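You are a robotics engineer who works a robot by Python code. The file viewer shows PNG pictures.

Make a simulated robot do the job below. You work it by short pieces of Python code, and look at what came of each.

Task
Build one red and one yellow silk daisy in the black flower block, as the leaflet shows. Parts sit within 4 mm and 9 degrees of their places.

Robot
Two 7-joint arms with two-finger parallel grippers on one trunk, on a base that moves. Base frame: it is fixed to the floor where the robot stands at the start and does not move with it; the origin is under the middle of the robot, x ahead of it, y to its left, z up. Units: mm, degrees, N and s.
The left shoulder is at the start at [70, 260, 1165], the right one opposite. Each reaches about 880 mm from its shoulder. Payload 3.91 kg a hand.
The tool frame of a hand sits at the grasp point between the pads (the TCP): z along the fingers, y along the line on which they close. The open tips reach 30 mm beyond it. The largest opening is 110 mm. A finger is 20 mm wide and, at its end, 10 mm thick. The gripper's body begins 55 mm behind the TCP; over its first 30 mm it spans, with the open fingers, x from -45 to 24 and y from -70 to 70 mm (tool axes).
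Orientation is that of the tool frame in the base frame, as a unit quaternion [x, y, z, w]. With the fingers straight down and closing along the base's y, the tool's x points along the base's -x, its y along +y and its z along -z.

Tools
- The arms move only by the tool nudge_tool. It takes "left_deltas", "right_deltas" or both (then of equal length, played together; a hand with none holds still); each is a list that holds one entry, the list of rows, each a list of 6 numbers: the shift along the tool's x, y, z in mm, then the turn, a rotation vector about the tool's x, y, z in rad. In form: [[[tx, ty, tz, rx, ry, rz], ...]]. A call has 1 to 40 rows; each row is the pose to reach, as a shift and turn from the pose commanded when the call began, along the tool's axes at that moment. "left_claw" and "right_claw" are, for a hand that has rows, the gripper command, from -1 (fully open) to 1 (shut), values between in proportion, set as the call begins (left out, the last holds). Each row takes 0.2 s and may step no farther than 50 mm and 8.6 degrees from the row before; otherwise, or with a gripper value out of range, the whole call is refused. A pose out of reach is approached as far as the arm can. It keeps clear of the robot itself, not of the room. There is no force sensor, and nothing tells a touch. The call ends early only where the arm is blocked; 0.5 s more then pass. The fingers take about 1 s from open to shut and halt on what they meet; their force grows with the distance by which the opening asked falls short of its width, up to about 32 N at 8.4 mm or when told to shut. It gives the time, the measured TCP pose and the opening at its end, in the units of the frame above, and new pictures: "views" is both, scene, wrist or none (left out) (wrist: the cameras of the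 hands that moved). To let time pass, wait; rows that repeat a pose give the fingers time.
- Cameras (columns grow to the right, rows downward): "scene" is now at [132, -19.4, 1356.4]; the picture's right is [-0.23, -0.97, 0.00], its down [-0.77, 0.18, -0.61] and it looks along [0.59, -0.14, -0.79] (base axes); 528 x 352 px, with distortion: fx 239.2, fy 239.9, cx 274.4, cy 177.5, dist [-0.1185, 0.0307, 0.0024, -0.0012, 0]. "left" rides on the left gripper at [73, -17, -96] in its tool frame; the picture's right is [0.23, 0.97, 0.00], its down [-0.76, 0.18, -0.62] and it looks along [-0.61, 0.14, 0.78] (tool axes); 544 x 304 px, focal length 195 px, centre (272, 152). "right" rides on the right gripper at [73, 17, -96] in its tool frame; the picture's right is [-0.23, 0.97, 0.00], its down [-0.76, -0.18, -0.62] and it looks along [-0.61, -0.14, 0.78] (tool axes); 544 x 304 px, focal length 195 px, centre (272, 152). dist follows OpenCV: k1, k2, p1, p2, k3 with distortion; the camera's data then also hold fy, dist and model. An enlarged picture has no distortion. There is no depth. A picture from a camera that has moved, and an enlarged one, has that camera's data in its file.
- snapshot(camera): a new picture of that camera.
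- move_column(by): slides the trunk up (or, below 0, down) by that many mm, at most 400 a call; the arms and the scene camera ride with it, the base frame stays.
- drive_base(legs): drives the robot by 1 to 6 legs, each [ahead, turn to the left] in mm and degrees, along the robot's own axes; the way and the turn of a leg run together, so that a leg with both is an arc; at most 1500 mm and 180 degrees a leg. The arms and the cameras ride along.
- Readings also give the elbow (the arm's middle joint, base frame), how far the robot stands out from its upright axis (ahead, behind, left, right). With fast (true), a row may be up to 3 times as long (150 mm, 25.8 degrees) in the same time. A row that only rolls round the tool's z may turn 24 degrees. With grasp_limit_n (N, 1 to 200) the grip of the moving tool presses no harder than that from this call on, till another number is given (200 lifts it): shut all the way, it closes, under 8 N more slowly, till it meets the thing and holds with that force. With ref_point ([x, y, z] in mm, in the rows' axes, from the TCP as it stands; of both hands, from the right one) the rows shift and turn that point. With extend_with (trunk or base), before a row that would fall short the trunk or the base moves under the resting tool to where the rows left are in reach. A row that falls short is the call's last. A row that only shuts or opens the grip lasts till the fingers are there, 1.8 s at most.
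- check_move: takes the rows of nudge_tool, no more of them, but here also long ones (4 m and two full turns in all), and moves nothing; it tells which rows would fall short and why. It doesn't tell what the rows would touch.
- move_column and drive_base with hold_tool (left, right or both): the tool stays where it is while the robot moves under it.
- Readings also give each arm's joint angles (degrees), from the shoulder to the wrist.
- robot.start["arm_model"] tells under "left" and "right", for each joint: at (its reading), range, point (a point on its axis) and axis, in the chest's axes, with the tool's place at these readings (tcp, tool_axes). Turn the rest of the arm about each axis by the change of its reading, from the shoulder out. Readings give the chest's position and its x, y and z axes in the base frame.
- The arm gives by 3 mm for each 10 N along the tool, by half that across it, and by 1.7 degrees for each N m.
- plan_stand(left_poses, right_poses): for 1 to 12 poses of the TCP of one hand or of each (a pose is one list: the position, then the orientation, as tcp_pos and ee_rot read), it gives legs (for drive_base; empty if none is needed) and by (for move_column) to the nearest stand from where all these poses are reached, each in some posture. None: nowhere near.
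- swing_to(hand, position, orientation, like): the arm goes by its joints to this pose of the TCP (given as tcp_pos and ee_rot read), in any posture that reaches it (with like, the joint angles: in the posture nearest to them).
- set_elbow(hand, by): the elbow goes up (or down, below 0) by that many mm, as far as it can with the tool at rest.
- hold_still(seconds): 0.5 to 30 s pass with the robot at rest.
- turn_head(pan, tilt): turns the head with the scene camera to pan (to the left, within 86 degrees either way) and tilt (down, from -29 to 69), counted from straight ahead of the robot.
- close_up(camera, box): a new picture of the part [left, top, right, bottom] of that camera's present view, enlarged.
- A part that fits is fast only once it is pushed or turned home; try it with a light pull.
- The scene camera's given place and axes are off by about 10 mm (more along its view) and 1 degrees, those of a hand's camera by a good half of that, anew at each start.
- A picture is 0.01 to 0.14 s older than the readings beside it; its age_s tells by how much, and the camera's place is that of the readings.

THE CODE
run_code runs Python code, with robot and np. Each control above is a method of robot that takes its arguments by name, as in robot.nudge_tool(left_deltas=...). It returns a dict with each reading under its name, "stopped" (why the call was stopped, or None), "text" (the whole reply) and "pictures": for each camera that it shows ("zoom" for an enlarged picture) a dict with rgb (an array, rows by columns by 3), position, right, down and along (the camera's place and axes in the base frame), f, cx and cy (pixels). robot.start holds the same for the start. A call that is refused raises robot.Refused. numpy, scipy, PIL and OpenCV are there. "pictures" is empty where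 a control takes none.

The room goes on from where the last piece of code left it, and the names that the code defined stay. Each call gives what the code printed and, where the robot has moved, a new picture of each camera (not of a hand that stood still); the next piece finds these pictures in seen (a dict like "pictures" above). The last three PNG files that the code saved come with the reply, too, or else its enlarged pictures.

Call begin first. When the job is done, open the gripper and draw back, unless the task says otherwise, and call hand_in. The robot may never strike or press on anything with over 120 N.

Request:
begin()

```text
The code runs in /workdir/runs/start0.
time_s: 0.0
left_tcp_pos: [609.0, 192.4, 1102.0]
left_ee_rot: [0.0, 1.0, 0.0, 0.0]
left_grip_width: 110.1
left_joint angles: [122.9, 12.2, -118.7, 68.6, -83.6, 37.1, 140.2]
left_elbow: [395.8, 312.5, 1353.6]
right_tcp_pos: [345.1, -176.7, 1158.7]
right_ee_rot: [0.0, 1.0, 0.001, 0.0]
right_grip_width: 110.2
right_joint angles: [134.8, 30.5, -86.6, 132.3, -80.5, 45.8, -163.0]
right_elbow: [311.7, -425.7, 1411.8]
trunk travel left (down, up): [-675.0, 265.0]
robot x, y, heading: [-2.8, 1.1, 0.2]
stands out: [662.0, 284.0, 397.0, 489.0]
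chest position: [-0.6, 1.0, 1164.0]
chest axes: [[1.0, 0.0, -0.0002], [0.0, 1.0, 0.0], [0.0002, 0.0, 1.0]]
head pan, tilt: [-13.3, 52.3]
at 0 s; pictures: scene, right, left
```

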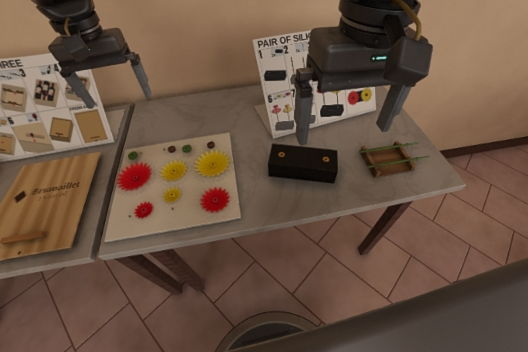

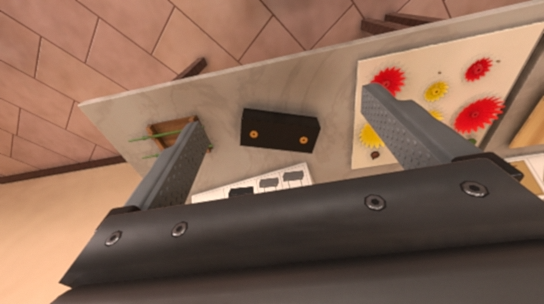

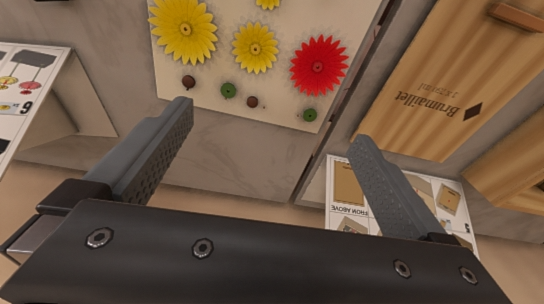

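```python
print(robot.start.keys())
print(robot.start['arm_model'])
for k,v in robot.start['pictures'].items():
    print(k,{a:b for a,b in v.items() if a!='rgb'})
r=robot.close_up(camera='scene',box=[240,20,400,140])
r=robot.close_up(camera='scene',box=[95,120,255,245])
r=robot.close_up(camera='scene',box=[255,120,445,200])
print(r['text'])
```

```text
dict_keys(['stopped', 'text', 'time_s', 'left_tcp_pos', 'left_ee_rot', 'left_grip_width', 'left_joint angles', 'left_elbow', 'right_tcp_pos', 'right_ee_rot', 'right_grip_width', 'right_joint angles', 'right_elbow', 'trunk travel left (down, up)', 'robot x, y, heading', 'stands out', 'chest position', 'chest axes', 'head pan, tilt', 'pictures', 'arm_model'])
{'left': {'at': [122.86, 12.24, -118.67, 68.63, -83.65, 37.15, 140.22], 'range': [[-66.0, 170.0], [-23.0, 147.0], [-147.0, 147.0], [2.0, 144.0], [-84.0, 84.0], [-115.0, 115.0], [-172.0, 172.0]], 'point': [[69.8, 187.8, 0.1], [69.8, 260.2, 0.1], [163.0, 284.3, 60.3], [393.3, 313.9, 191.4], [571.8, 162.3, 189.8], [607.8, 192.3, 128.0], [607.8, 192.2, 73.0]], 'axis': [[0.0, -1.0, 0.0], [-0.5428, 0.0, 0.8399], [-0.8208, -0.2121, -0.5304], [0.3907, 0.4689, -0.7921], [-0.6125, -0.51, -0.604], [-0.6397, 0.7686, -0.0003], [-0.0003, 0.0002, 1.0]], 'slides': [False, False, False, False, False, False, False], 'tcp': [607.8, 192.2, -62.0], 'tool_axes': [[-1.0, 0.0001, -0.0003], [0.0001, 1.0, -0.0002], [0.0003, -0.0002, -1.0]]}, 'right': {'at': [134.82, 30.53, -86.63, 132.26, -80.51, 45.75, -163.0], 'range': [[-66.0, 170.0], [-23.0, 147.0], [-147.0, 147.0], [2.0, 144.0], [-84.0, 84.0], [-115.0, 115.0], [-172.0, 172.0]], 'point': [[69.8, -187.7, 0.1], [69.8, -260.1, 0.1], [139.1, -317.8, 69.0], [310.8, -425.6, 242.3], [290.8, -192.4, 238.3], [344.0, -176.0, 184.3], [344.1, -175.9,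 129.3]], 'axis': [[0.0, -1.0, 0.0], [0.705, 0.0, -0.7092], [0.6109, -0.5079, 0.6073], [-0.725, -0.0506, 0.6869], [0.6661, 0.2024, 0.7179], [-0.2925, 0.9563, 0.0017], [0.0016, 0.0023, -1.0]], 'slides': [False, False, False, False, False, False, False], 'tcp': [344.3, -175.6, -5.7], 'tool_axes': [[-1.0, -0.0002, -0.0016], [-0.0002, 1.0, 0.0023], [0.0016, 0.0023, -1.0]]}}
scene {'position': array([ 132. ,  -19.4, 1356.4]), 'right': array([-0.2307, -0.973 ,  0.    ]), 'down': array([-0.7705,  0.1827, -0.6107]), 'along': array([ 0.5942, -0.1409, -0.7919]), 'f': 239.2, 'cx': 274.4, 'cy': 177.5, 'fy': 239.9, 'dist': array([-0.1185,  0.0307,  0.0024, -0.0012,  0.    ]), 'model': 'radial', 'age_s': 0.049}
right {'position': array([ 271.8, -158.4, 1255. ]), 'right': array([0.2258, 0.9742, 0.0028]), 'down': array([ 0.7601, -0.178 ,  0.625 ]), 'along': array([ 0.6094, -0.139 , -0.7806]), 'f': 195.4, 'cx': 272.0, 'cy': 152.0, 'age_s': 0.046}
left {'position': array([ 534.6,  174.4, 1198.2]), 'right': array([-2.262e-01,  9.741e-01, -9.000e-04]), 'down': array([0.7618, 0.1775, 0.623 ]), 'along': array([ 0.6071,  0.1402, -0.7822]), 'f': 195.4, 'cx': 272.0, 'cy': 152.0, 'age_s': 0.041}
2.60 times; it has an f, cx and cy of its own
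at 0 s; pictures: 002_zoom.png, 003_zoom.png, 004_zoom.png
```

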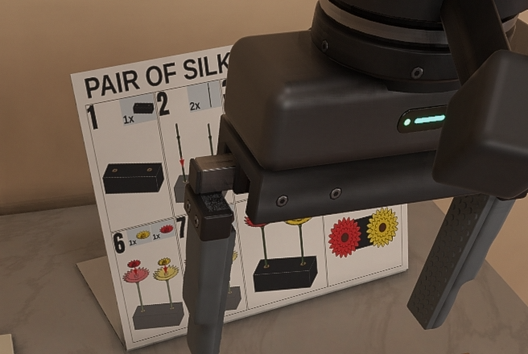

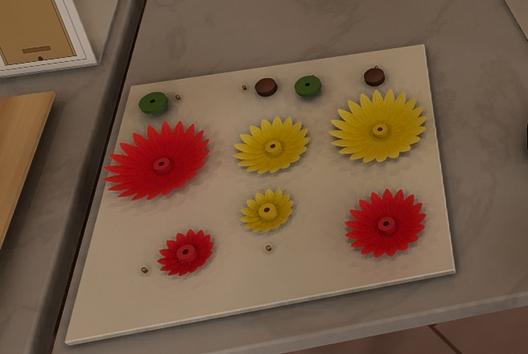

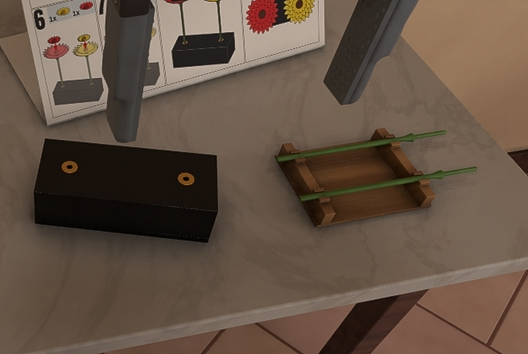

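```python
from scipy.spatial.transform import Rotation as Ro
import cv2
from PIL import Image
np.set_printoptions(precision=2,suppress=True,linewidth=160)
S={'last':robot.start}
def upd(r):
    if 'left_tcp_pos' in r: S['last']=r
    return r
def pose(h):
    r=S['last']; return np.array(r[h+'_tcp_pos'],float),Ro.from_quat(r[h+'_ee_rot'])
def mkrows(p0,R0,wps,step=40,ang=7.5):
    rows=[];pp,RR=p0,R0
    for (p,R) in wps:
        p=np.array(p,float)
        rv=(RR.inv()*R).as_rotvec()
        n=max(1,int(np.ceil(np.linalg.norm(p-pp)/step)),int(np.ceil(np.degrees(np.linalg.norm(rv))/ang)))
        for i in range(1,n+1):
            q=pp+(p-pp)*i/n; Q=RR*Ro.from_rotvec(rv*i/n)
            rows.append(list(map(float,list(R0.inv().apply(q-p0))+list((R0.inv()*Q).as_rotvec()))))
        pp,RR=p,R
    return rows
CMD={h:pose(h) for h in('left','right')}
def st(h):
    p,R=pose(h); r=S['last']
    print(h,'t',r['time_s'],'p',p,'z',R.apply([0,0,1]).round(3).tolist(),'y',R.apply([0,1,0]).round(3).tolist(),'w',r[h+'_grip_width'],'J',r[h+'_joint angles'],'stop',r.get('stopped'))
r=robot.nudge_tool(right_deltas=[mkrows(*CMD['right'],[([345,-420,1160],CMD['right'][1])])]);upd(r);print(r['text'])
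r=robot.close_up(camera='scene',box=[245,25,395,145])
r=robot.close_up(camera='scene',box=[250,30,330,90])
r=robot.close_up(camera='scene',box=[305,25,385,85])
```

```text
time_s: 1.5
left_tcp_pos: [608.7, 191.9, 1102.6]
left_ee_rot: [0.0, 1.0, 0.0, 0.0]
left_grip_width: 110.1
left_joint angles: [122.9, 12.2, -118.7, 68.5, -83.7, 37.2, 140.1]
left_elbow: [394.4, 314.2, 1354.1]
right_tcp_pos: [344.1, -238.5, 1159.6]
right_ee_rot: [0.0, 1.0, 0.001, 0.0]
right_grip_width: 110.2
right_joint angles: [138.8, 40.0, -91.8, 134.8, -83.2, 47.2, -172.8]
right_elbow: [275.7, -476.9, 1396.7]
right hand out of reach, approached as far as the arm can: row 2 (row 2: joint 5, 7 at its end (1 is at the shoulder); short by 8.0 mm and 0.0 degrees)
right joints allow a turn about the tool's z of: [340.0, 0.0]
trunk travel left (down, up): [-675.0, 265.0]
robot x, y, heading: [-2.8, 1.1, 0.2]
stands out: [663.0, 284.0, 396.0, 545.0]
chest position: [0.8, 1.3, 1165.1]
chest axes: [[1.0, -0.0001, -0.0006], [0.0001, 1.0, -0.0001], [0.0006, 0.0001, 1.0]]
head pan, tilt: [-13.3, 52.3]
at 2 s; pictures: scene, right, 006_zoom.png, 007_zoom.png, 008_zoom.png
```

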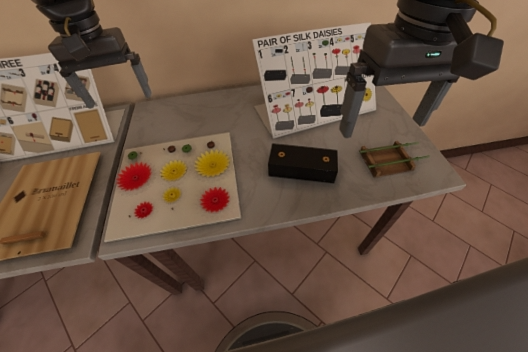

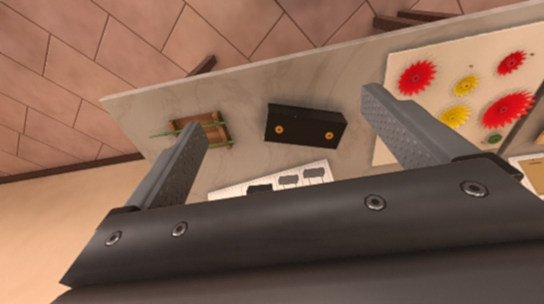

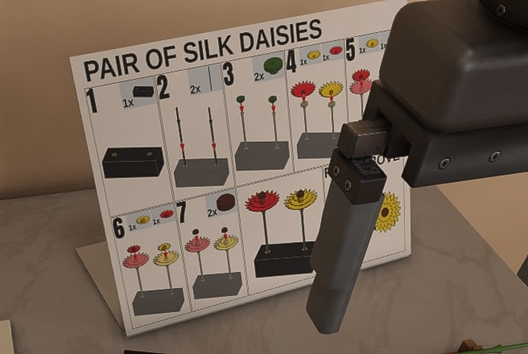

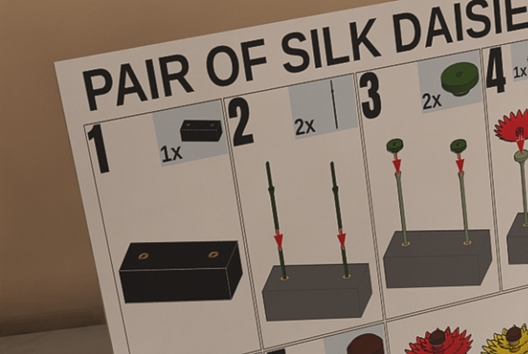

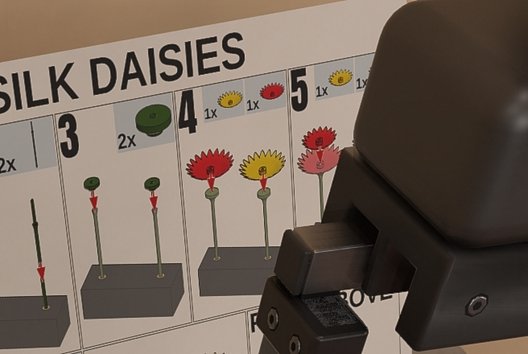

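```python
try:
    r=robot.swing_to(hand='right',position=[400,-520,1180],orientation=[0,1,0,0]);upd(r);print(r['text'])
except robot.Refused as e: print(e)
r=robot.close_up(camera='scene',box=[245,20,395,145])
r=robot.close_up(camera='scene',box=[300,30,385,87])
r=robot.close_up(camera='scene',box=[300,72,385,129])
```

```text
time_s: 7.6
left_tcp_pos: [608.4, 191.7, 1102.8]
left_ee_rot: [0.0, 1.0, 0.0, 0.0]
left_grip_width: 110.1
left_joint angles: [122.9, 12.2, -118.7, 68.5, -83.6, 37.2, 140.2]
left_elbow: [396.2, 313.5, 1356.1]
right_tcp_pos: [399.9, -519.8, 1179.3]
right_ee_rot: [0.001, 1.0, -0.001, -0.001]
right_grip_width: 110.2
right_joint angles: [-8.5, 140.7, 6.1, 101.2, -70.6, 47.3, 116.7]
right_elbow: [145.3, -497.1, 1450.9]
trunk travel left (down, up): [-675.0, 265.0]
robot x, y, heading: [-2.8, 1.1, 0.2]
stands out: [662.0, 284.0, 396.0, 590.0]
chest position: [0.5, 1.1, 1165.5]
chest axes: [[1.0, 0.0, -0.0002], [0.0, 1.0, 0.0001], [0.0002, -0.0001, 1.0]]
head pan, tilt: [-13.3, 52.3]
at 8 s; pictures: scene, right, 011_zoom.png, 012_zoom.png, 013_zoom.png
```

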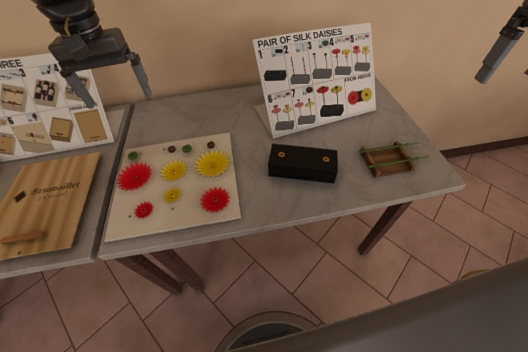

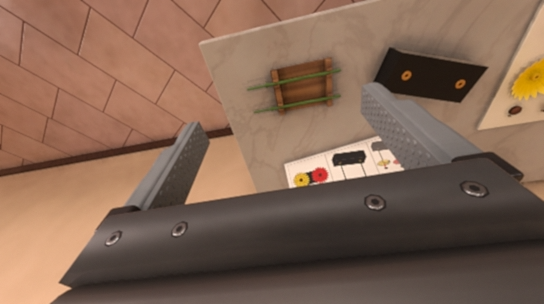

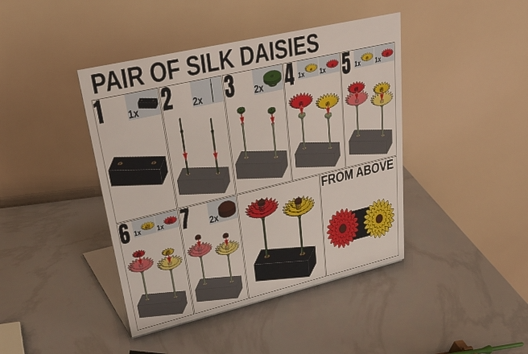

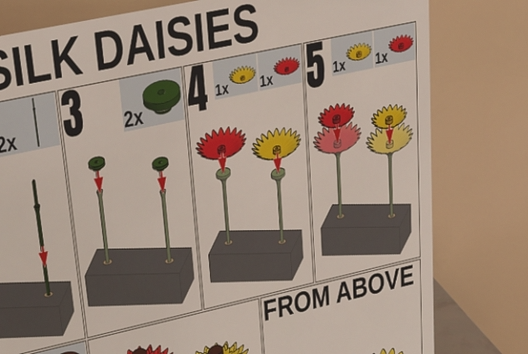

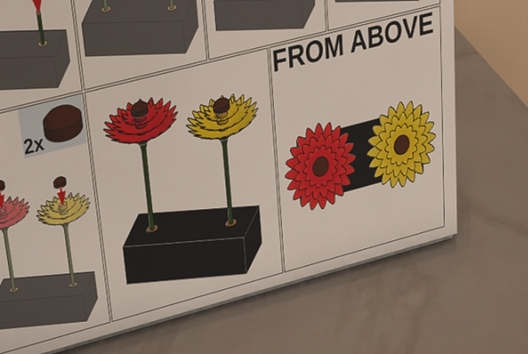

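```python
r=robot.close_up(camera='scene',box=[265,85,335,135])
r=robot.close_up(camera='scene',box=[110,135,200,195])
r=robot.close_up(camera='scene',box=[350,128,438,187])
```

```text
at 8 s; pictures: 015_zoom.png, 016_zoom.png, 017_zoom.png
```

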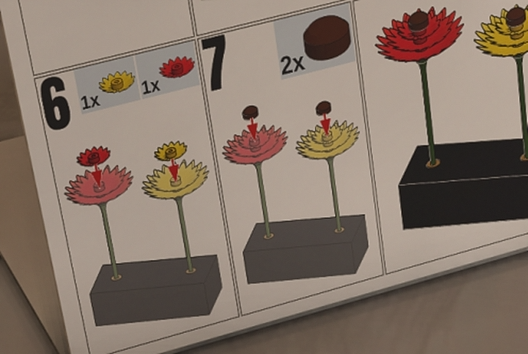

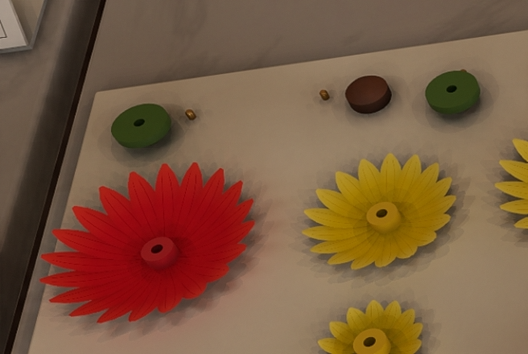

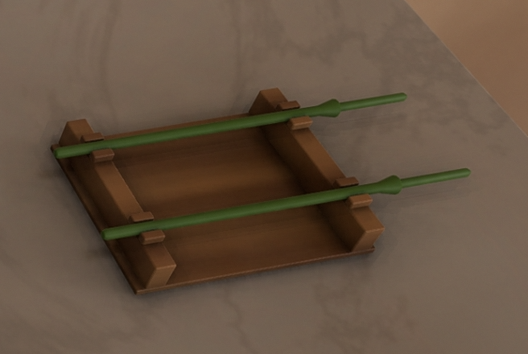

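```python
def ray(c,u,v):
    if 'dist' in c and c.get('dist') is not None and np.any(c['dist']):
        K=np.array([[c['f'],0,c['cx']],[0,c.get('fy',c['f']),c['cy']],[0,0,1]])
        x,y=cv2.undistortPointsIter(np.array([[[u,v]]],float),K,np.array(c['dist'],float),None,None,(3,100,1e-9))[0,0]
    else: x,y=(u-c['cx'])/c['f'],(v-c['cy'])/c.get('fy',c['f'])
    d=np.array(c['along'])+x*np.array(c['right'])+y*np.array(c['down'])
    return np.array(c['position'],float),d/np.linalg.norm(d)
def tri(obs):
    A=np.zeros((3,3));b=np.zeros(3);rs=[ray(*o) for o in obs]
    for p,d in rs:
        M=np.eye(3)-np.outer(d,d);A+=M;b+=M@p
    X=np.linalg.solve(A,b)
    return X,[round(float(np.linalg.norm(np.cross(X-p,d))),2) for p,d in rs]
def onz(c,u,v,z):
    p,d=ray(c,u,v);return p+d*(z-p[2])/d[2]
P0=robot.start['pictures']
print(seen.keys())
r=robot.snapshot(camera='right');c2=r['pictures']['right'];print(r.keys())
print(tri([(P0['scene'],282,154),(P0['right'],304,141),(c2,460,84)]))
print(tri([(P0['scene'],326,158.5),(P0['right'],254,134),(c2,406,75)]))
print(tri([(P0['scene'],212,164),(P0['left'],184,27)]))
print(tri([(P0['scene'],174,170),(P0['left'],255,49)]))
print(tri([(P0['scene'],134,176),(P0['left'],318,67)]))
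print(tri([(P0['scene'],133,155),(P0['left'],310,115)]))
print('corner',tri([(P0['scene'],466,186),(P0['right'],79,104),(c2,200,42)]))
print('tip',tri([(P0['scene'],428,155.5),(c2,248,88)]))
print('tip',tri([(P0['scene'],417,143),(c2,254,111)]))
print('foot',tri([(P0['scene'],369,167),(c2,340,71)]))
print('foot',tri([(P0['scene'],360,153),(c2,340,95)]))
AM=robot.start['arm_model']
def fk(h,q):
    m=AM[h];R=Ro.identity();t=np.zeros(3);pts=[]
    for i in range(7):
        a=np.array(m['axis'][i]);a=a/np.linalg.norm(a);p=np.array(m['point'][i])
        pts.append(R.apply(p)+t)
        Ri=Ro.from_rotvec(a*np.radians(q[i]-m['at'][i]))
        t=R.apply(p-Ri.apply(p))+t;R=R*Ri
    return R.apply(m['tcp'])+t,R*Ro.from_matrix(np.array(m['tool_axes']).T),pts
p,R,_=fk('right',S['last']['right_joint angles']);print(p+S['last']['chest position'],R.as_quat())
```

```text
dict_keys(['scene', 'right', 'left'])
dict_keys(['stopped', 'text', 'taken', 'pictures'])
(array([ 563.4 , -145.46,  866.07]), [9.2, 3.41, 6.63])
(array([ 518.15, -259.61,  865.35]), [10.94, 4.92, 6.93])
(array([600.86,  51.36, 847.64]), [0.74, 0.74])
(array([607.17, 160.81, 844.29]), [1.63, 1.63])
(array([608.14, 270.83, 850.19]), [0.14, 0.14])
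(array([699.24, 289.27, 845.2 ]), [1.25, 1.25])
corner (array([ 368.39, -663.28,  815.05]), [6.86, 5.84, 4.53])
tip (array([ 478.51, -588.04,  848.13]), [9.28, 9.28])
tip (array([ 539.85, -593.16,  839.92]), [9.44, 9.44])
foot (array([ 488.02, -386.55,  838.86]), [5.92, 5.92])
foot (array([ 545.24, -386.5 ,  836.5 ]), [6.86, 6.86])
[ 399.86 -518.89 1180.16] [-0. -1.  0.  0.]
at 8 s; pictures: none, as the robot has not moved
```

```python
r=robot.close_up(camera='left',box=[170,60,280,122])
print({a:b for a,b in r['pictures']['zoom'].items() if a!='rgb'}, r['pictures']['zoom']['rgb'].shape)
r=robot.close_up(camera='left',box=[260,30,410,130])
r=robot.close_up(camera='right',box=[240,50,360,120])
```

```text
{'position': array([ 534.9,  175.2, 1197.5]), 'right': array([-0.23,  0.97, -0.  ]), 'down': array([0.76, 0.18, 0.62]), 'along': array([ 0.61,  0.14, -0.78]), 'f': 958.0, 'cx': 502.5, 'cy': 451.1, 'age_s': 0.036} (304, 544, 3)
at 8 s; pictures: 019_zoom.png, 020_zoom.png, 021_zoom.png
```

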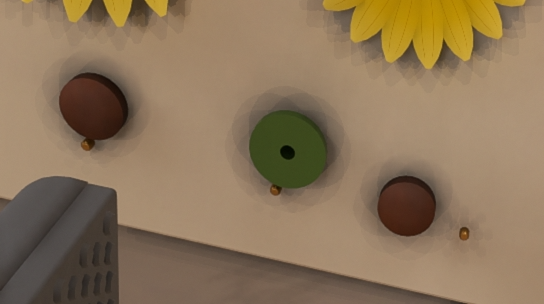

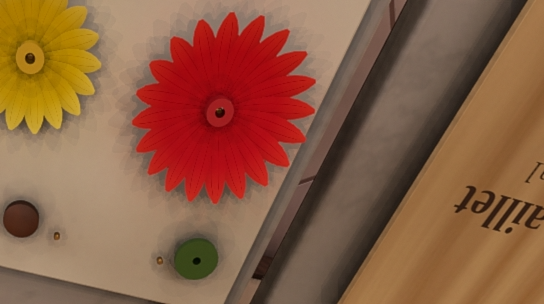

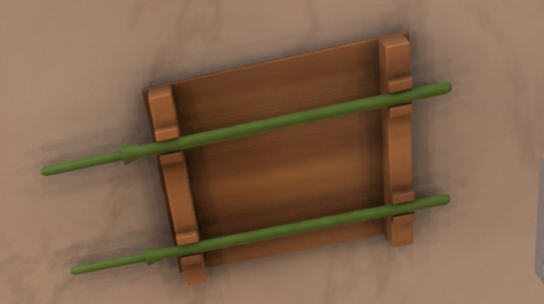

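```python
import time
from scipy.optimize import least_squares
def rodr(a,t):
    K=np.array([[0,-a[2],a[1]],[a[2],0,-a[0]],[-a[1],a[0],0]]);return np.eye(3)+np.sin(t)*K+(1-np.cos(t))*K@K
AX={h:[np.array(a)/np.linalg.norm(a) for a in AM[h]['axis']] for h in AM}
def fkm(h,q):
    m=AM[h];R=np.eye(3);t=np.zeros(3);pts=[];axs=[]
    for i in range(7):
        p=np.array(m['point'][i]);pts.append(R@p+t);axs.append(R@AX[h][i])
        Ri=rodr(AX[h][i],np.radians(q[i]-m['at'][i]));t=R@(p-Ri@p)+t;R=R@Ri
    return R@np.array(m['tcp'])+t,R@np.array(m['tool_axes']).T,pts,axs
def ik(h,p,R,q0,chest=None,it=80):
    chest=np.array(S['last']['chest position']) if chest is None else np.array(chest)
    rg=np.array(AM[h]['range']);mid=rg.mean(1);hw=(rg[:,1]-rg[:,0])/2
    q=np.array(q0,float);p=np.array(p)-chest;Rm=R.as_matrix()
    for k in range(it):
        pp,RR,pts,axs=fkm(h,q)
        e=np.r_[(p-pp)/300,Ro.from_matrix(Rm@RR.T).as_rotvec()]
        J=np.array([np.r_[np.cross(axs[i],pp-pts[i])/300,axs[i]] for i in range(7)]).T
        Ji=J.T@np.linalg.inv(J@J.T+1e-4*np.eye(6))
        g=-((q-mid)/hw)**5*0.4 if k<it-8 else np.zeros(7)
        dq=Ji@e+(np.eye(7)-Ji@J)@g
        dq*=min(1,0.3/np.abs(dq).max()) if np.abs(dq).max()>0 else 1
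        q=np.clip(q+np.degrees(dq),rg[:,0],rg[:,1])
    ok=np.linalg.norm(e)<0.004
    return ok,q,float(np.min(np.minimum(q-rg[:,0],rg[:,1]-q))),pts[3]+chest
def iks(h,p,R,n=12,chest=None):
    rg=np.array(AM[h]['range']);rs=np.random.RandomState(0);out=[]
    for i in range(n):
        ok,q,m,el=ik(h,p,R,rg[:,0]+(rg[:,1]-rg[:,0])*(0.1+0.8*rs.rand(7)),chest)
        if ok and not any(np.abs(q-o[1]).max()<15 for o in out): out.append((m,q,el))
    return sorted(out,key=lambda o:-o[0])
DOWN=Ro.from_quat([0,1,0,0])
def Rd(yaw,tilt=0,roll=0): # yaw about base z; tilt: fingers lean toward the heading
    return Ro.from_euler('z',yaw,degrees=True)*Ro.from_euler('y',-tilt,degrees=True)*Ro.from_euler('x',roll,degrees=True)*DOWN
for p in ([600,160,880],[560,-145,1040],[518,-260,1040]):
  for yaw in (0,-45,-90,-135):
    print(p,yaw,[(round(m),q.round().astype(int).tolist(),el.round().astype(int).tolist()) for m,q,el in iks('left',p,Rd(yaw),8)][:2])
```

```text
[600, 160, 880] 0 []
[600, 160, 880] -45 [(14, [99, 14, -115, 77, -70, 14, 108], [441, 325, 1215])]
[600, 160, 880] -90 [(15, [100, 14, -116, 77, -69, 15, 64], [441, 323, 1218])]
[600, 160, 880] -135 [(15, [100, 14, -116, 77, -69, 15, 19], [441, 323, 1218])]
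[560, -145, 1040] 0 []
[560, -145, 1040] -45 []
[560, -145, 1040] -90 []
[560, -145, 1040] -135 []
[518, -260, 1040] 0 []
[518, -260, 1040] -45 []
[518, -260, 1040] -90 []
[518, -260, 1040] -135 []
at 8 s; pictures: none, as the robot has not moved
```

```python
def ik(h,p,R,q0,chest=None,it=60):
    chest=np.array(S['last']['chest position']) if chest is None else np.array(chest)
    rg=np.array(AM[h]['range']);mid=rg.mean(1);hw=(rg[:,1]-rg[:,0])/2
    p=np.array(p)-chest;Rm=R.as_matrix();W=0.6
    def f(q):
        pp,RR,_,_=fkm(h,q)
        return np.r_[pp-p,Ro.from_matrix(RR@Rm.T).as_rotvec()*300,W*((q-mid)/hw)**4]
    def j(q):
        pp,RR,pts,axs=fkm(h,q)
        J=np.array([np.r_[np.cross(axs[i],pp-pts[i]),axs[i]*300] for i in range(7)]).T*np.pi/180
        return np.r_[J,np.diag(W*4*((q-mid)/hw)**3/hw)]
    s=least_squares(f,np.clip(q0,rg[:,0]+.1,rg[:,1]-.1),jac=j,bounds=(rg[:,0],rg[:,1]),max_nfev=it)
    q=s.x
    return np.linalg.norm(s.fun[:6])<1.5,q,float(np.min(np.minimum(q-rg[:,0],rg[:,1]-q))),fkm(h,q)[2][3]+chest
def show(h,p,R,cz=None,n=8,k=2):
    ch=None if cz is None else [0,0,cz]
    return [(round(m),q.round().astype(int).tolist(),el.round().astype(int).tolist()) for m,q,el in iks(h,p,R,n,ch)][:k]
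t0=time.time()
for cz in (1165,1280,1400):
  for p in ([600,160,880],[700,290,870],[560,-145,1040],[518,-260,1040]):
    print(cz,p,show('left',p,Rd(-70),cz,6))
print(time.time()-t0)
```

```text
1165 [600, 160, 880] [(19, [102, 13, -121, 78, -65, 17, 86], [439, 318, 1229])]
1165 [700, 290, 870] [(11, [94, 7, -136, 32, -66, 40, 52], [449, 286, 1171]), (6, [97, -3, 141, 39, 58, 43, 155], [449, 261, 1186])]
1165 [560, -145, 1040] []
1165 [518, -260, 1040] []
1280 [600, 160, 880] [(16, [84, 12, -110, 66, -68, 4, 75], [443, 313, 1232])]
1280 [700, 290, 870] [(19, [62, 8, -4, 21, -45, -80, -31], [416, 310, 1133])]
1280 [560, -145, 1040] []
1280 [518, -260, 1040] []
1400 [600, 160, 880] [(21, [69, 5, -105, 40, -63, -2, 57], [420, 265, 1254]), (17, [47, 3, -25, 37, -67, -68, 11], [366, 269, 1163])]
1400 [700, 290, 870] []
1400 [560, -145, 1040] []
1400 [518, -260, 1040] []
3.762357234954834
at 8 s; pictures: none, as the robot has not moved
```

```python
t0=time.time()
def best(h,p,R,ch,seeds):
    b=-1
    for s in seeds:
        ok,q,m,el=ik(h,p,R,s,ch,40)
        if ok:b=max(b,m)
    return b
seeds=[[100,14,-116,77,-69,15,64],[60,8,-4,21,-45,-80,-31],[20,80,-20,90,-50,20,-40],[97,-3,141,39,58,43,155]]
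for dz in (-140,-260,-420):
    print('dz',dz)
    for x in (700,600,500,400):
        print(x,[int(best('left',[x,y,dz],Rd(-45),[0,0,0],seeds[:3])) for y in (600,500,400,300,200,100,0,-100,-200)])
print(time.time()-t0)
```

```text
dz -140
700 [-1, 9, 6, 0, 1, 7, 2, -1, -1]
600 [0, 7, 11, 14, 16, 18, 11, -1, -1]
500 [15, 6, 10, 15, 18, 20, 20, 5, -1]
400 [20, 19, 13, 10, 11, 16, 12, 8, -1]
dz -260
700 [-1, 18, 16, 9, 9, 14, 3, -1, -1]
600 [8, 13, 15, 16, 18, 17, 10, -1, -1]
500 [9, 11, 14, 17, 19, 20, 18, 5, -1]
400 [22, 6, 11, 11, 12, 16, 13, 6, -1]
dz -420
700 [-1, -1, 20, 24, 22, 10, -1, -1, -1]
600 [25, 19, 20, 20, 20, 18, 8, -1, -1]
500 [20, 20, 20, 19, 20, 14, 17, 3, -1]
400 [21, 21, 19, 19, 19, 17, 17, 6, -1]
12.791684865951538
at 8 s; pictures: none, as the robot has not moved
```

```python
sc=P0['scene']
for n,uv in dict(leafBL=(273,138),leafBR=(376,111),leafback=(255,105),edgeL=(99,259),edgeR=(465,187),backR=(378,83),backL=(135,102),matFL=(105,241),matFR=(241,220),matBR=(230,133),matBL=(122,148),blkFL=(268,176),blkFR=(336,183)).items():
    print(n,onz(sc,*uv,820))
for z in (980,1020,1060): print(z,onz(sc,253,40,z),onz(sc,372,23,z))
for n,uv in dict(rs=(144,209),ys=(172,195),rm=(215,199),rl=(134,176),ym=(174,170),yl=(212,164),g1=(133,155),b1=(172,149),g2=(187,148),b2=(211,145)).items(): print(n,onz(sc,*uv,845))
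for p in ([540,-200,1050],[500,-480,1000],[500,-480,850]):
  for yaw in (0,45,90,-45,-90,180):
    print(p,yaw,show('right',p,Rd(yaw),None,8))
```

```text
leafBL [ 693.3  -147.84  820.  ]
leafBR [ 753.41 -559.75  820.  ]
leafback [ 885.19 -123.22  820.  ]
edgeL [394.63 345.78 820.  ]
edgeR [ 371.21 -656.83  820.  ]
backR [ 934.4  -672.37  820.  ]
backL [1035.83  340.43  820.  ]
matFL [439.54 338.75 820.  ]
matFR [423.56  -2.69 820.  ]
matBR [750.84 -13.88 820.  ]
matBL [771.07 346.15 820.  ]
blkFL [543.92 -98.36 820.  ]
blkFR [ 475.82 -278.63  820.  ]
980 [1084.07 -160.76  980.  ] [1184.17 -731.57  980.  ]
1020 [ 982.89 -145.73 1020.  ] [1072.35 -655.89 1020.  ]
1060 [ 881.72 -130.71 1060.  ] [ 960.54 -580.21 1060.  ]
rs [494.73 233.67 845.  ]
ys [521.75 162.48 845.  ]
rm [483.71  52.37 845.  ]
rl [613.05 273.67 845.  ]
ym [607.46 159.21 845.  ]
yl [603.92  51.19 845.  ]
g1 [699.77 288.15 845.  ]
b1 [694.65 167.92 845.  ]
g2 [687.27 121.98 845.  ]
b2 [682.01  48.89 845.  ]
[540, -200, 1050] 0 []
[540, -200, 1050] 45 [(18, [127, 21, -124, 98, -66, 31, 119], [370, -371, 1370])]
[540, -200, 1050] 90 []
[540, -200, 1050] -45 [(20, [128, 20, -126, 99, -64, 32, -151], [366, -367, 1377])]
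[540, -200, 1050] -90 [(18, [127, 21, -124, 99, -66, 31, -106], [369, -370, 1372])]
[540, -200, 1050] 180 [(18, [127, 21, -124, 99, -66, 31, -16], [369, -371, 1371])]
[500, -480, 1000] 0 [(3, [128, 2, 130, 100, 43, 31, 169], [379, -294, 1384])]
[500, -480, 1000] 45 [(21, [122, -2, 120, 99, 57, 28, 129], [399, -273, 1355]), (13, [-42, 134, 25, 98, -60, 27, 86], [272, -523, 1349])]
[500, -480, 1000] 90 [(21, [122, -2, 119, 98, 58, 28, 84], [401, -271, 1352]), (13, [-42, 134, 25, 98, -60, 27, 41], [272, -523, 1349])]
[500, -480, 1000] -45 [(0, [-48, 128, 39, 96, -72, 23, 172], [272, -544, 1316])]
[500, -480, 1000] -90 [(21, [122, -2, 119, 98, 59, 27, -96], [401, -271, 1351]), (12, [-41, 135, 23, 98, -58, 28, -139], [273, -520, 1353])]
[500, -480, 1000] 180 [(21, [122, -2, 119, 98, 58, 28, -6], [401, -271, 1352]), (13, [-42, 134, 25, 98, -60, 27, -49], [272, -523, 1349])]
[500, -480, 850] 0 [(0, [109, 4, 133, 96, 44, 15, 172], [433, -307, 1268])]
[500, -480, 850] 45 [(21, [101, -2, 119, 94, 61, 9, 133], [445, -275, 1222]), (15, [102, 57, -121, 92, -69, 5, 79], [295, -564, 1196])]
[500, -480, 850] 90 [(22, [102, -1, 120, 94, 60, 10, 88], [444, -278, 1227]), (15, [102, 57, -121, 92, -69, 5, 34], [295, -564, 1196])]
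[500, -480, 850] -45 [(0, [-57, 144, 4, 98, -23, 19, -172], [347, -478, 1306])]
[500, -480, 850] -90 [(21, [100, -2, 117, 94, 62, 9, -91], [446, -273, 1218]), (16, [103, 57, -123, 93, -68, 6, -145], [296, -563, 1200])]
[500, -480, 850] 180 [(22, [102, -1, 120, 94, 60, 10, -2], [445, -277, 1226]), (15, [102, 57, -121, 92, -69, 5, -56], [295, -564, 1196])]
at 8 s; pictures: none, as the robot has not moved
```

```python
def Rh(az,pitch=0): # horizontal hand, camera on top, fingers toward azimuth az, pitched down by pitch
    return Rd(az,90-pitch)
print(Rh(90).as_matrix().round(2),Rd(90).as_matrix().round(2))
for cz in (1165,1300):
 for p in ([563,-145,930],[518,-260,930]):
  for az in (30,60,90):
    print(cz,p,az,show('right',p,Rh(az),cz,10,3))
```

```text
[[ 0. -1.  0.]
 [-0.  0.  1.]
 [-1.  0. -0.]] [[-0. -1.  0.]
 [-1.  0.  0.]
 [-0.  0. -1.]]
1165 [563, -145, 930] 30 [(25, [48, 46, -91, 119, 43, -28, 43], [283, -509, 973]), (25, [8, 21, -19, 119, -13, -25, 29], [151, -388, 817]), (25, [17, 35, -42, 119, 8, -25, 34], [189, -459, 865])]
1165 [563, -145, 930] 60 [(38, [24, 37, -28, 106, -30, 8, 47], [219, -479, 893]), (38, [47, 51, -74, 106, 6, 10, 60], [265, -537, 993]), (34, [19, 26, -10, 104, -50, 4, 40], [212, -421, 852])]
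1165 [563, -145, 930] 90 [(60, [55, 44, -69, 84, -24, 49, 52], [317, -501, 1006]), (26, [45, 35, -39, 79, -58, 42, 33], [312, -463, 955])]
1165 [518, -260, 930] 30 [(20, [52, 64, -103, 124, 47, -15, 50], [216, -588, 1041]), (20, [-2, 17, 15, 124, -45, -15, 38], [89, -380, 805]), (20, [9, 57, -40, 124, 15, -13, 46], [127, -565, 946])]
1165 [518, -260, 930] 60 [(37, [9, 42, -3, 107, -46, 20, 45], [146, -511, 891]), (36, [11, 52, -18, 108, -28, 23, 50], [147, -551, 934]), (35, [44, 68, -77, 109, 13, 24, 63], [195, -598, 1046])]
1165 [518, -260, 930] 90 [(54, [52, 58, -70, 87, -22, 61, 50], [254, -566, 1036]), (26, [41, 50, -40, 82, -58, 55, 30], [256, -539, 987])]
1300 [563, -145, 930] 30 [(45, [13, 31, -50, 99, 18, -3, 31], [166, -437, 978]), (42, [3, 19, -23, 99, -6, -2, 18], [116, -369, 939]), (21, [0, -2, 7, 98, -38, -7, 3], [100, -249, 922])]
1300 [563, -145, 930] 60 [(58, [37, 42, -77, 86, 12, 25, 52], [257, -492, 1065]), (55, [19, 32, -33, 85, -28, 23, 30], [203, -444, 995]), (31, [15, 20, -9, 81, -53, 15, 16], [192, -382, 962])]
1300 [563, -145, 930] 90 [(52, [49, 33, -72, 59, -32, 61, 30], [328, -440, 1088]), (26, [48, 28, -59, 50, -58, 58, 10], [337, -415, 1080])]
1300 [518, -260, 930] 30 [(41, [-8, 20, 3, 103, -28, 5, 20], [51, -388, 943]), (40, [3, 46, -43, 104, 18, 6, 38], [109, -517, 1023]), (40, [-7, 31, -13, 104, -10, 7, 27], [60, -447, 970])]
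1300 [518, -260, 930] 60 [(55, [23, 54, -59, 89, 3, 37, 48], [181, -549, 1080]), (55, [11, 44, -26, 87, -29, 35, 32], [149, -513, 1028]), (52, [43, 56, -95, 87, 32, 34, 63], [229, -555, 1122])]
1300 [518, -260, 930] 90 [(44, [49, 48, -86, 66, -9, 71, 44], [283, -518, 1121]), (38, [47, 44, -70, 60, -46, 70, 16], [291, -501, 1108])]
at 8 s; pictures: none, as the robot has not moved
```

```python
def Rh(az,pitch=0): return Rd(az,90-pitch)*Ro.from_euler('z',180,degrees=True)
print(Rh(90).as_matrix().round(2))
for p in ([563,-145,930],[518,-260,930]):
  for az in (60,90):
    print(p,az,show('right',p,Rh(az),1280,10,3))
for p in ([500,-480,850],[500,-450,1000],[530,-250,1000]): print(show('right',p,Rd(90),1280,14,4))
def go(h,p,R=None,claw=None,via=(),step=40,ang=7.5,hold=0,quiet=False,**kw):
    p0,R0=pose(h)
    if R is None:R=R0
    rows=mkrows(p0,R0,list(via)+[(p,R)],step,ang);rows+= [rows[-1]]*hold
    assert len(rows)<=40,len(rows)
    a={h+'_deltas':[rows]}
    if claw is not None:a[h+'_claw']=claw
    r=upd(robot.nudge_tool(**a,**kw))
    bad=[l for l in r['text'].split('\n') if 'reach' in l or 'block' in l or 'short' in l]
    if bad or r['stopped']:print('!!',bad,r['stopped'])
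    if not quiet:st(h)
    return r
def rel(h,d=(0,0,0),rv=(0,0,0),claw=None,step=40,hold=0,quiet=False,**kw):
    p0,R0=pose(h)
    return go(h,p0+np.array(d,float),Ro.from_rotvec(np.radians(rv))*R0,claw,step=step,hold=hold,quiet=quiet,**kw)
def swing(h,p,R,like=None):
    a=dict(hand=h,position=list(map(float,p)),orientation=list(map(float,R.as_quat())))
    if like is not None:a['like']=list(map(float,like))
    r=upd(robot.swing_to(**a));st(h);return r
r=upd(robot.move_column(by=100));print(r['text'])
```

```text
[[-0.  1.  0.]
 [ 0. -0.  1.]
 [ 1.  0. -0.]]
[563, -145, 930] 60 [(51, [47, 44, -93, 89, 24, 21, -121], [282, -502, 1079]), (40, [33, 43, -66, 90, 3, 23, -132], [244, -496, 1038]), (33, [25, 39, -49, 90, -11, 22, -139], [221, -479, 1009])]
[563, -145, 930] 90 [(48, [57, 37, -99, 66, 14, 60, -116], [338, -461, 1101]), (45, [54, 37, -88, 67, -2, 60, -127], [331, -463, 1093]), (23, [49, 34, -69, 63, -35, 58, -149], [324, -450, 1072])]
[518, -260, 930] 60 [(51, [39, 58, -86, 91, 24, 33, -121], [214, -564, 1105]), (41, [23, 55, -56, 92, 1, 35, -131], [177, -556, 1067]), (29, [12, 47, -30, 92, -23, 33, -143], [150, -529, 1024])]
[518, -260, 930] 90 [(46, [55, 49, -100, 69, 19, 69, -115], [288, -526, 1120]), (37, [50, 50, -85, 70, -10, 69, -135], [279, -528, 1111])]
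[(22, [85, -1, 119, 82, 61, -1, 98], [446, -283, 1231]), (21, [79, 55, -108, 81, -63, -2, 27], [305, -553, 1225]), (2, [23, 10, 28, 88, -6, -113, -114], [238, -339, 949])]
[(17, [107, -6, 120, 100, 60, 12, 88], [437, -247, 1374]), (14, [109, 55, -124, 98, -70, 8, 41], [301, -555, 1340]), (9, [-57, 135, 26, 101, -48, 15, 49], [318, -518, 1407])]
[(19, [106, 30, -121, 101, -65, 9, 70], [402, -427, 1358]), (0, [118, -23, 147, 104, 41, 15, 106], [395, -128, 1424])]
time_s: 9.4
left_tcp_pos: [609.3, 191.7, 1201.4]
left_ee_rot: [0.0, 1.0, 0.0, 0.0]
left_grip_width: 110.1
left_joint angles: [122.8, 12.2, -118.8, 68.6, -83.5, 37.2, 140.3]
left_elbow: [395.5, 312.5, 1455.8]
right_tcp_pos: [402.0, -521.0, 1279.3]
right_ee_rot: [0.0, 1.0, -0.001, -0.001]
right_grip_width: 110.2
right_joint angles: [-8.4, 141.1, 5.4, 101.3, -69.6, 47.5, 116.9]
right_elbow: [145.6, -494.1, 1558.2]
trunk travel left (down, up): [-775.0, 165.0]
robot x, y, heading: [-2.8, 1.1, 0.2]
stands out: [663.0, 284.0, 396.0, 591.0]
chest position: [0.3, -0.5, 1264.7]
chest axes: [[1.0, 0.0, -0.0007], [0.0, 1.0, 0.0003], [0.0007, -0.0003, 1.0]]
head pan, tilt: [-13.3, 52.3]
at 9 s; pictures: scene, right, left
```

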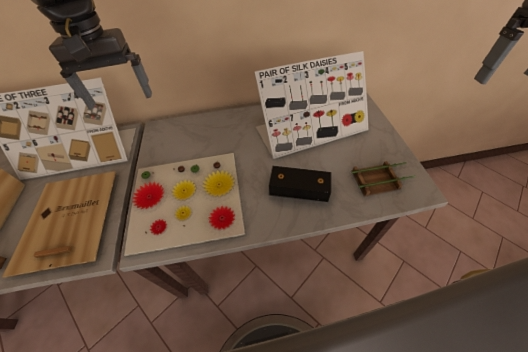

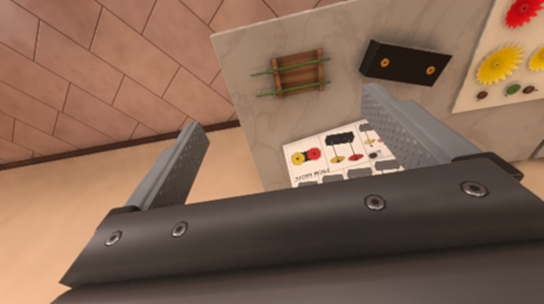

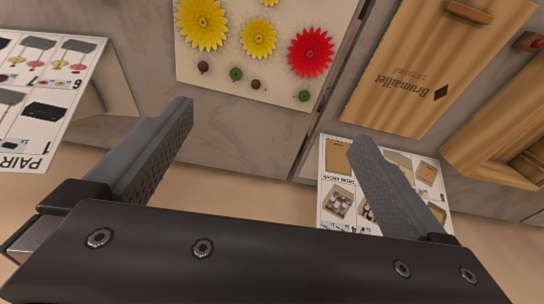

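```python
r=swing('right',[500,-380,1020],Rd(90),like=[109,45,-124,98,-68,8,50])
def snap(cam): return robot.snapshot(camera=cam)['pictures'][cam]
def proj(c,X):
    d=np.array(X,float)-c['position'];z=d@c['along'];x,y=d@c['right']/z,d@c['down']/z
    if c.get('dist') is not None and np.any(c['dist']):
        k1,k2,p1,p2,k3=c['dist'];r2=x*x+y*y;s=1+k1*r2+k2*r2*r2+k3*r2**3
        x,y=x*s+2*p1*x*y+p2*(r2+2*x*x),y*s+p1*(r2+2*y*y)+2*p2*x*y
    return np.array([c['cx']+c['f']*x,c['cy']+c.get('fy',c['f'])*y])
def zoomuv(cam,u,v,k=6):
    W,H=(528,352) if cam=='scene' else (544,304)
    w,h=W/k,H/k
    l=min(max(u-w/2,0),W-w);t=min(max(v-h/2,0),H-h)
    return robot.close_up(camera=cam,box=[float(l),float(t),float(l+w),float(t+h)])['pictures']['zoom']
c=snap('right')
for X in ([563,-145,866],[518,-260,866]):
    uv=proj(c,X);print(uv);z=zoomuv('right',*uv);print(z['f'],z['cx'],z['cy'],z['rgb'].shape)
```

```text
right t 13.9 p [ 499.6 -380.9 1020.6] z [0.0, 0.0, -1.0] y [-1.0, 0.0, 0.0] w 110.2 J [112.1, 48.7, -121.8, 105.6, -71.9, 9.9, 54.3] stop None
[267.39 197.88]
1171.5 299.6 -122.9 (304, 544, 3)
[277.33 150.08]
1171.8 239.9 163.4 (304, 544, 3)
at 14 s; pictures: scene, right, 026_zoom.png, 027_zoom.png
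```

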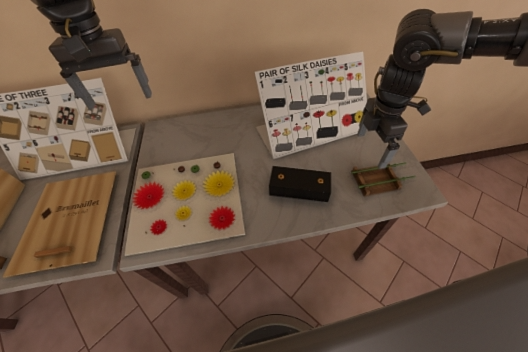

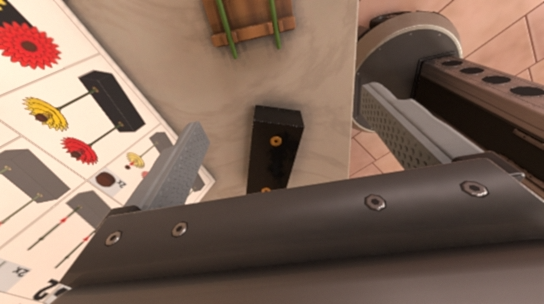

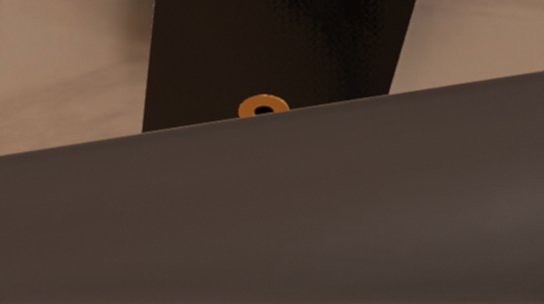

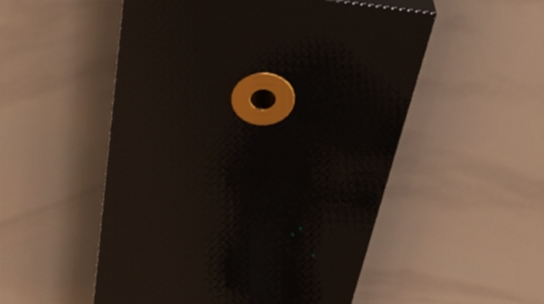

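```python
def ring(z):
    im=z['rgb'].astype(float);r,g,b=im[...,0],im[...,1],im[...,2]
    m=((r>70)&(b<0.42*r)&(g>0.42*r)&(g<0.8*r)).astype(np.uint8)
    cs,hi=cv2.findContours(m,cv2.RETR_CCOMP,cv2.CHAIN_APPROX_NONE);out=[]
    for i,c in enumerate(cs):
        if hi[0][i][3]!=-1 or hi[0][i][2]==-1 or len(c)<40:continue
        e=cv2.fitEllipse(c);A=np.pi*e[1][0]*e[1][1]/4
        if abs(cv2.contourArea(c)/A-1)>0.03:continue
        P=c[:,0,:]-np.array(e[0]);t=np.radians(e[2]);Q=P@np.array([[np.cos(t),-np.sin(t)],[np.sin(t),np.cos(t)]])
        res=np.std(np.hypot(Q[:,0]/e[1][0]*2,Q[:,1]/e[1][1]*2))
        if res>0.04:continue
        out.append((np.array(e[0])+0.5,e[1],res))
    out.sort(key=lambda o:np.linalg.norm(o[0]-[272,152]))
    return out[0] if out else None
OBS={'right':[],'left':[],'scene':[]}
H={'A':np.array([563,-145,866.]),'B':np.array([518,-260,866.])}
def strip(z): return {k:v for k,v in z.items() if k!='rgb'}
def lookrings(cam,log=True):
    c=snap(cam);got={}
    for n,X in H.items():
        uv=proj(c,X)
        if not(0<uv[0]<544 and 0<uv[1]<(230 if cam!='scene' else 352)):continue
        z=zoomuv(cam,*uv);e=ring(z)
        if e is not None:
            got[n]=(strip(z),e[0],e[1])
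            if log:OBS[cam].append((n,strip(z),e[0],e[1]))
    print({n:(g[1].round(1).tolist(),np.round(g[2],1).tolist()) for n,g in got.items()})
    return got
lookrings('right')
for yaw,tilt,p in [(90,0,[535,-250,1000]),(45,0,[505,-235,990]),(135,0,[560,-230,970]),(180,0,[560,-200,1000]),(225,0,[555,-180,1000]),(270,0,[540,-170,980])]:
    go('right',p,Rd(yaw,tilt),quiet=False);lookrings('right')
```

```text
{'B': ([263.2, 98.8], [52.3, 63.8])}
right t 16.0 p [ 535.4 -247.6  999.6] z [0.0, 0.003, -1.0] y [-1.0, 0.0, 0.0] w 110.2 J [105.6, 30.6, -116.7, 100.2, -69.3, 10.0, 68.2] stop None
{'A': ([257.5, 99.6], [56.6, 68.9]), 'B': ([254.2, 75.1], [93.2, 102.9])}
right t 18.3 p [ 505.6 -236.3  990.8] z [0.004, -0.005, -1.0] y [-0.709, 0.705, -0.006] w 110.2 J [103.9, 31.2, -115.5, 107.4, -69.3, 5.8, 119.5] stop None
{'A': ([256.9, 120.6], [57.9, 72.3]), 'B': ([254.1, 112.5], [89.8, 98.1])}
right t 21.2 p [ 559.  -231.   970.4] z [-0.006, 0.002, -1.0] y [-0.707, -0.707, 0.002] w 110.2 J [105.4, 24.2, -125.1, 93.1, -60.7, 13.0, 22.8] stop None
{'A': ([273.5, 69.1], [68.9, 84.3])}
right t 23.1 p [ 559.4 -199.1 1000.1] z [0.002, -0.002, -1.0] y [-0.004, -1.0, 0.002] w 110.2 J [108.9, 19.9, -125.6, 93.7, -60.2, 15.8, -17.5] stop None
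{'A': ([303.0, 58.3], [84.2, 95.6]), 'B': ([312.9, 64.2], [75.4, 91.7])}
right t 25.3 p [ 556.  -180.8  998.1] z [0.003, -0.003, -1.0] y [0.707, -0.707, 0.004] w 110.2 J [109.7, 17.5, -126.3, 94.6, -58.7, 16.2, -59.4] stop None
{'A': ([339.3, 64.0], [94.8, 108.5]), 'B': ([327.5, 87.8], [62.6, 77.4])}
right t 27.0 p [ 540.1 -169.9  980.9] z [-0.003, -0.0, -1.0] y [1.0, 0.003, -0.003] w 110.2 J [107.5, 17.1, -125.8, 97.3, -57.9, 13.1, -101.7] stop None
{'A': ([345.2, 100.3], [101.3, 116.5]), 'B': ([323.6, 113.8], [58.9, 74.6])}
at 27 s; pictures: scene, right, 051_zoom.png, 054_zoom.png, 055_zoom.png
```

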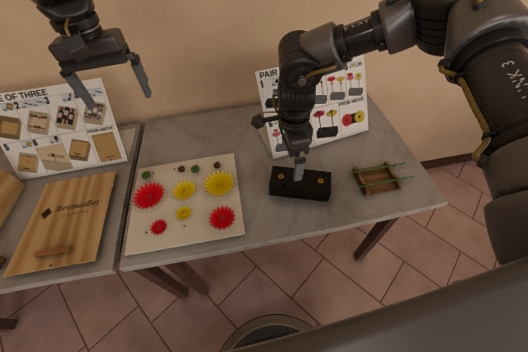

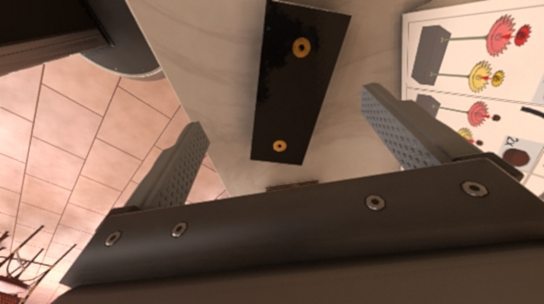

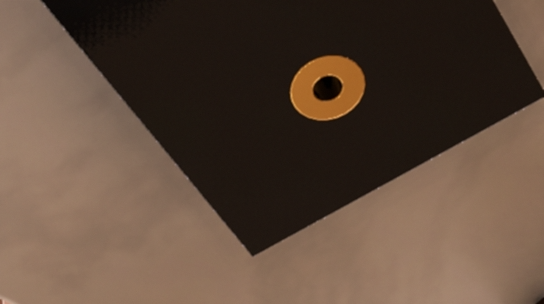

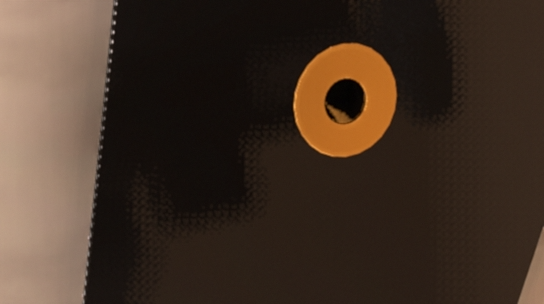

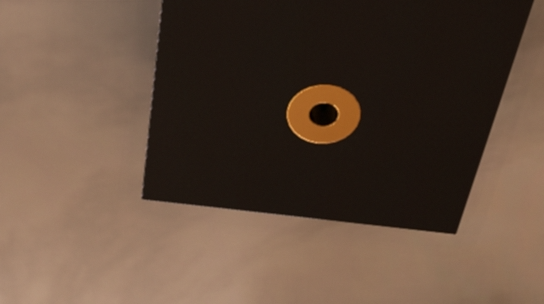

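```python
for yaw,tilt,roll,p in [(180,0,25,[550,-200,990]),(180,-25,0,[570,-200,990]),(135,25,0,[550,-200,1010]),(90,-25,0,[530,-230,980]),(90,0,25,[520,-240,990]),(90,25,0,[530,-230,1010])]:
    R=Rd(yaw,tilt,roll)
    ok,q,m,el=ik('right',p,R,S['last']['right_joint angles'])
    print(yaw,tilt,roll,ok,m,q.round())
    if not ok or m<5:continue
    go('right',p,R,hold=2);lookrings('right')
CAL={k:np.zeros(6) for k in('left','right','scene')}
def corr(c,d):
    M=np.array([c['right'],c['down'],c['along']],float).T
    U,_,Vt=np.linalg.svd(M);M=U@Vt
    o=dict(c);o['position']=np.array(c['position'])+M@d[:3];M2=M@Ro.from_rotvec(np.radians(d[3:6])).as_matrix()
    o['right'],o['down'],o['along']=M2.T;return o
def ba(cam,P,fixed=()):
    ob=OBS[cam];names=[n for n in P if n not in fixed and any(o[0]==n for o in ob)]
    def f(x):
        Q=dict(P);Q.update({n:x[6+3*i:9+3*i] for i,n in enumerate(names)});res=[]
        for o in ob:
            c=corr(o[1],x[:6]);X=Q[o[0]];dist=(X-c['position'])@c['along']
            res+=list((proj(c,X)-o[2])*dist/c['f'])
        return np.r_[res,x[:3]*0.4/6,x[3:6]*0.4/0.7]
    s=least_squares(f,np.r_[CAL[cam],np.concatenate([P[n] for n in names]) if names else []],loss='soft_l1',f_scale=0.7)
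    cov=np.linalg.inv(s.jac.T@s.jac);rms=np.sqrt(np.mean(s.fun[:-6]**2))
    print('cal',s.x[:6],'sd',np.sqrt(np.diag(cov))[:6]*rms,'rms',rms)
    out={n:s.x[6+3*i:9+3*i] for i,n in enumerate(names)}
    for i,n in enumerate(names):print(n,out[n],np.sqrt(np.diag(cov))[6+3*i:9+3*i]*rms)
    return s.x[:6],out,s.fun[:-6].reshape(-1,2)
d,Q,res=ba('right',H);print(res.T)
```

```text
180 0 25 True 11.649113061163604 [ 109.    1. -135.   88.  -72.   17.  -11.]
right t 30.2 p [ 549.7 -199.3  989.5] z [-0.003, -0.42, -0.908] y [-0.003, -0.908, 0.42] w 110.2 J [107.5, 2.6, -131.7, 87.4, -75.6, 15.5, -12.3] stop None
{'B': ([281.3, 64.2], [70.6, 85.7])}
180 -25 0 True 20.7363065417846 [ 102.   28. -116.  110.  -63.  -21.  -10.]
right t 32.0 p [ 570.9 -200.1  991. ] z [0.42, 0.004, -0.908] y [0.001, -1.0, -0.004] w 110.2 J [106.8, 25.4, -123.1, 110.4, -57.2, -18.8, -8.3] stop None
{'A': ([311.3, 82.8], [76.9, 80.5]), 'B': ([315.9, 81.0], [78.5, 85.8])}
135 25 0 True 21.340191549693834 [ 103.   25. -120.   80.  -63.   40.   13.]
right t 34.4 p [ 548.5 -201.5 1008.9] z [-0.296, 0.296, -0.908] y [-0.709, -0.705, 0.001] w 110.2 J [100.5, 26.2, -113.6, 79.4, -68.7, 37.1, 10.1] stop None
{}
90 -25 0 True 11.808010130399765 [ 109.    6. -135.   96.  -71.   13.   82.]
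right t 36.9 p [ 531.1 -229.8  979. ] z [0.004, -0.422, -0.906] y [-1.0, -0.005, -0.002] w 110.2 J [107.0, 7.9, -130.8, 94.9, -75.8, 10.5, 80.1] stop None
{'B': ([265.1, 93.6], [89.7, 94.6])}
90 0 25 True 13.733131274850336 [ 106.   16. -133.   79.  -69.   44.   56.]
right t 38.5 p [ 520.  -239.1  991.7] z [-0.425, 0.001, -0.905] y [-0.905, 0.003, 0.425] w 110.2 J [104.3, 17.3, -129.1, 78.1, -73.9, 41.6, 53.8] stop None
{'A': ([232.1, 105.1], [62.9, 79.1]), 'B': ([219.9, 76.7], [98.8, 110.5])}
90 25 0 True 26.04202834732336 [  97.   45. -105.  102.  -58.   16.   61.]
right t 40.2 p [ 529.6 -229.1 1009.1] z [-0.003, 0.421, -0.907] y [-1.0, -0.007, -0.0] w 110.2 J [103.4, 43.4, -115.0, 103.1, -50.3, 18.3, 62.9] stop None
{'A': ([250.4, 71.9], [63.4, 78.4])}
cal [-3.04  5.23  8.95  0.21 -0.3  -0.15] sd [1.94 1.85 1.02 0.44 0.41 0.23] rms 0.5437524606152906
A [ 570.17 -149.5   854.75] [0.39 0.53 1.64]
B [ 524.86 -264.95  853.87] [0.29 0.46 1.31]
[[-0.68  0.16 -0.01  0.3   0.39 -0.61  0.15  0.63 -0.26 -0.24 -0.08  0.24  0.47  0.   -0.29 -1.    0.3   0.26 -0.2 ]
 [ 0.17 -0.35 -0.94 -0.65 -0.95 -0.46 -1.06 -1.08  0.36  0.51  0.24 -0.29  0.31  0.12  0.42  1.17  0.61  0.35  0.7 ]]
at 40 s; pictures: scene, right, 074_zoom.png, 075_zoom.png, 078_zoom.png
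```

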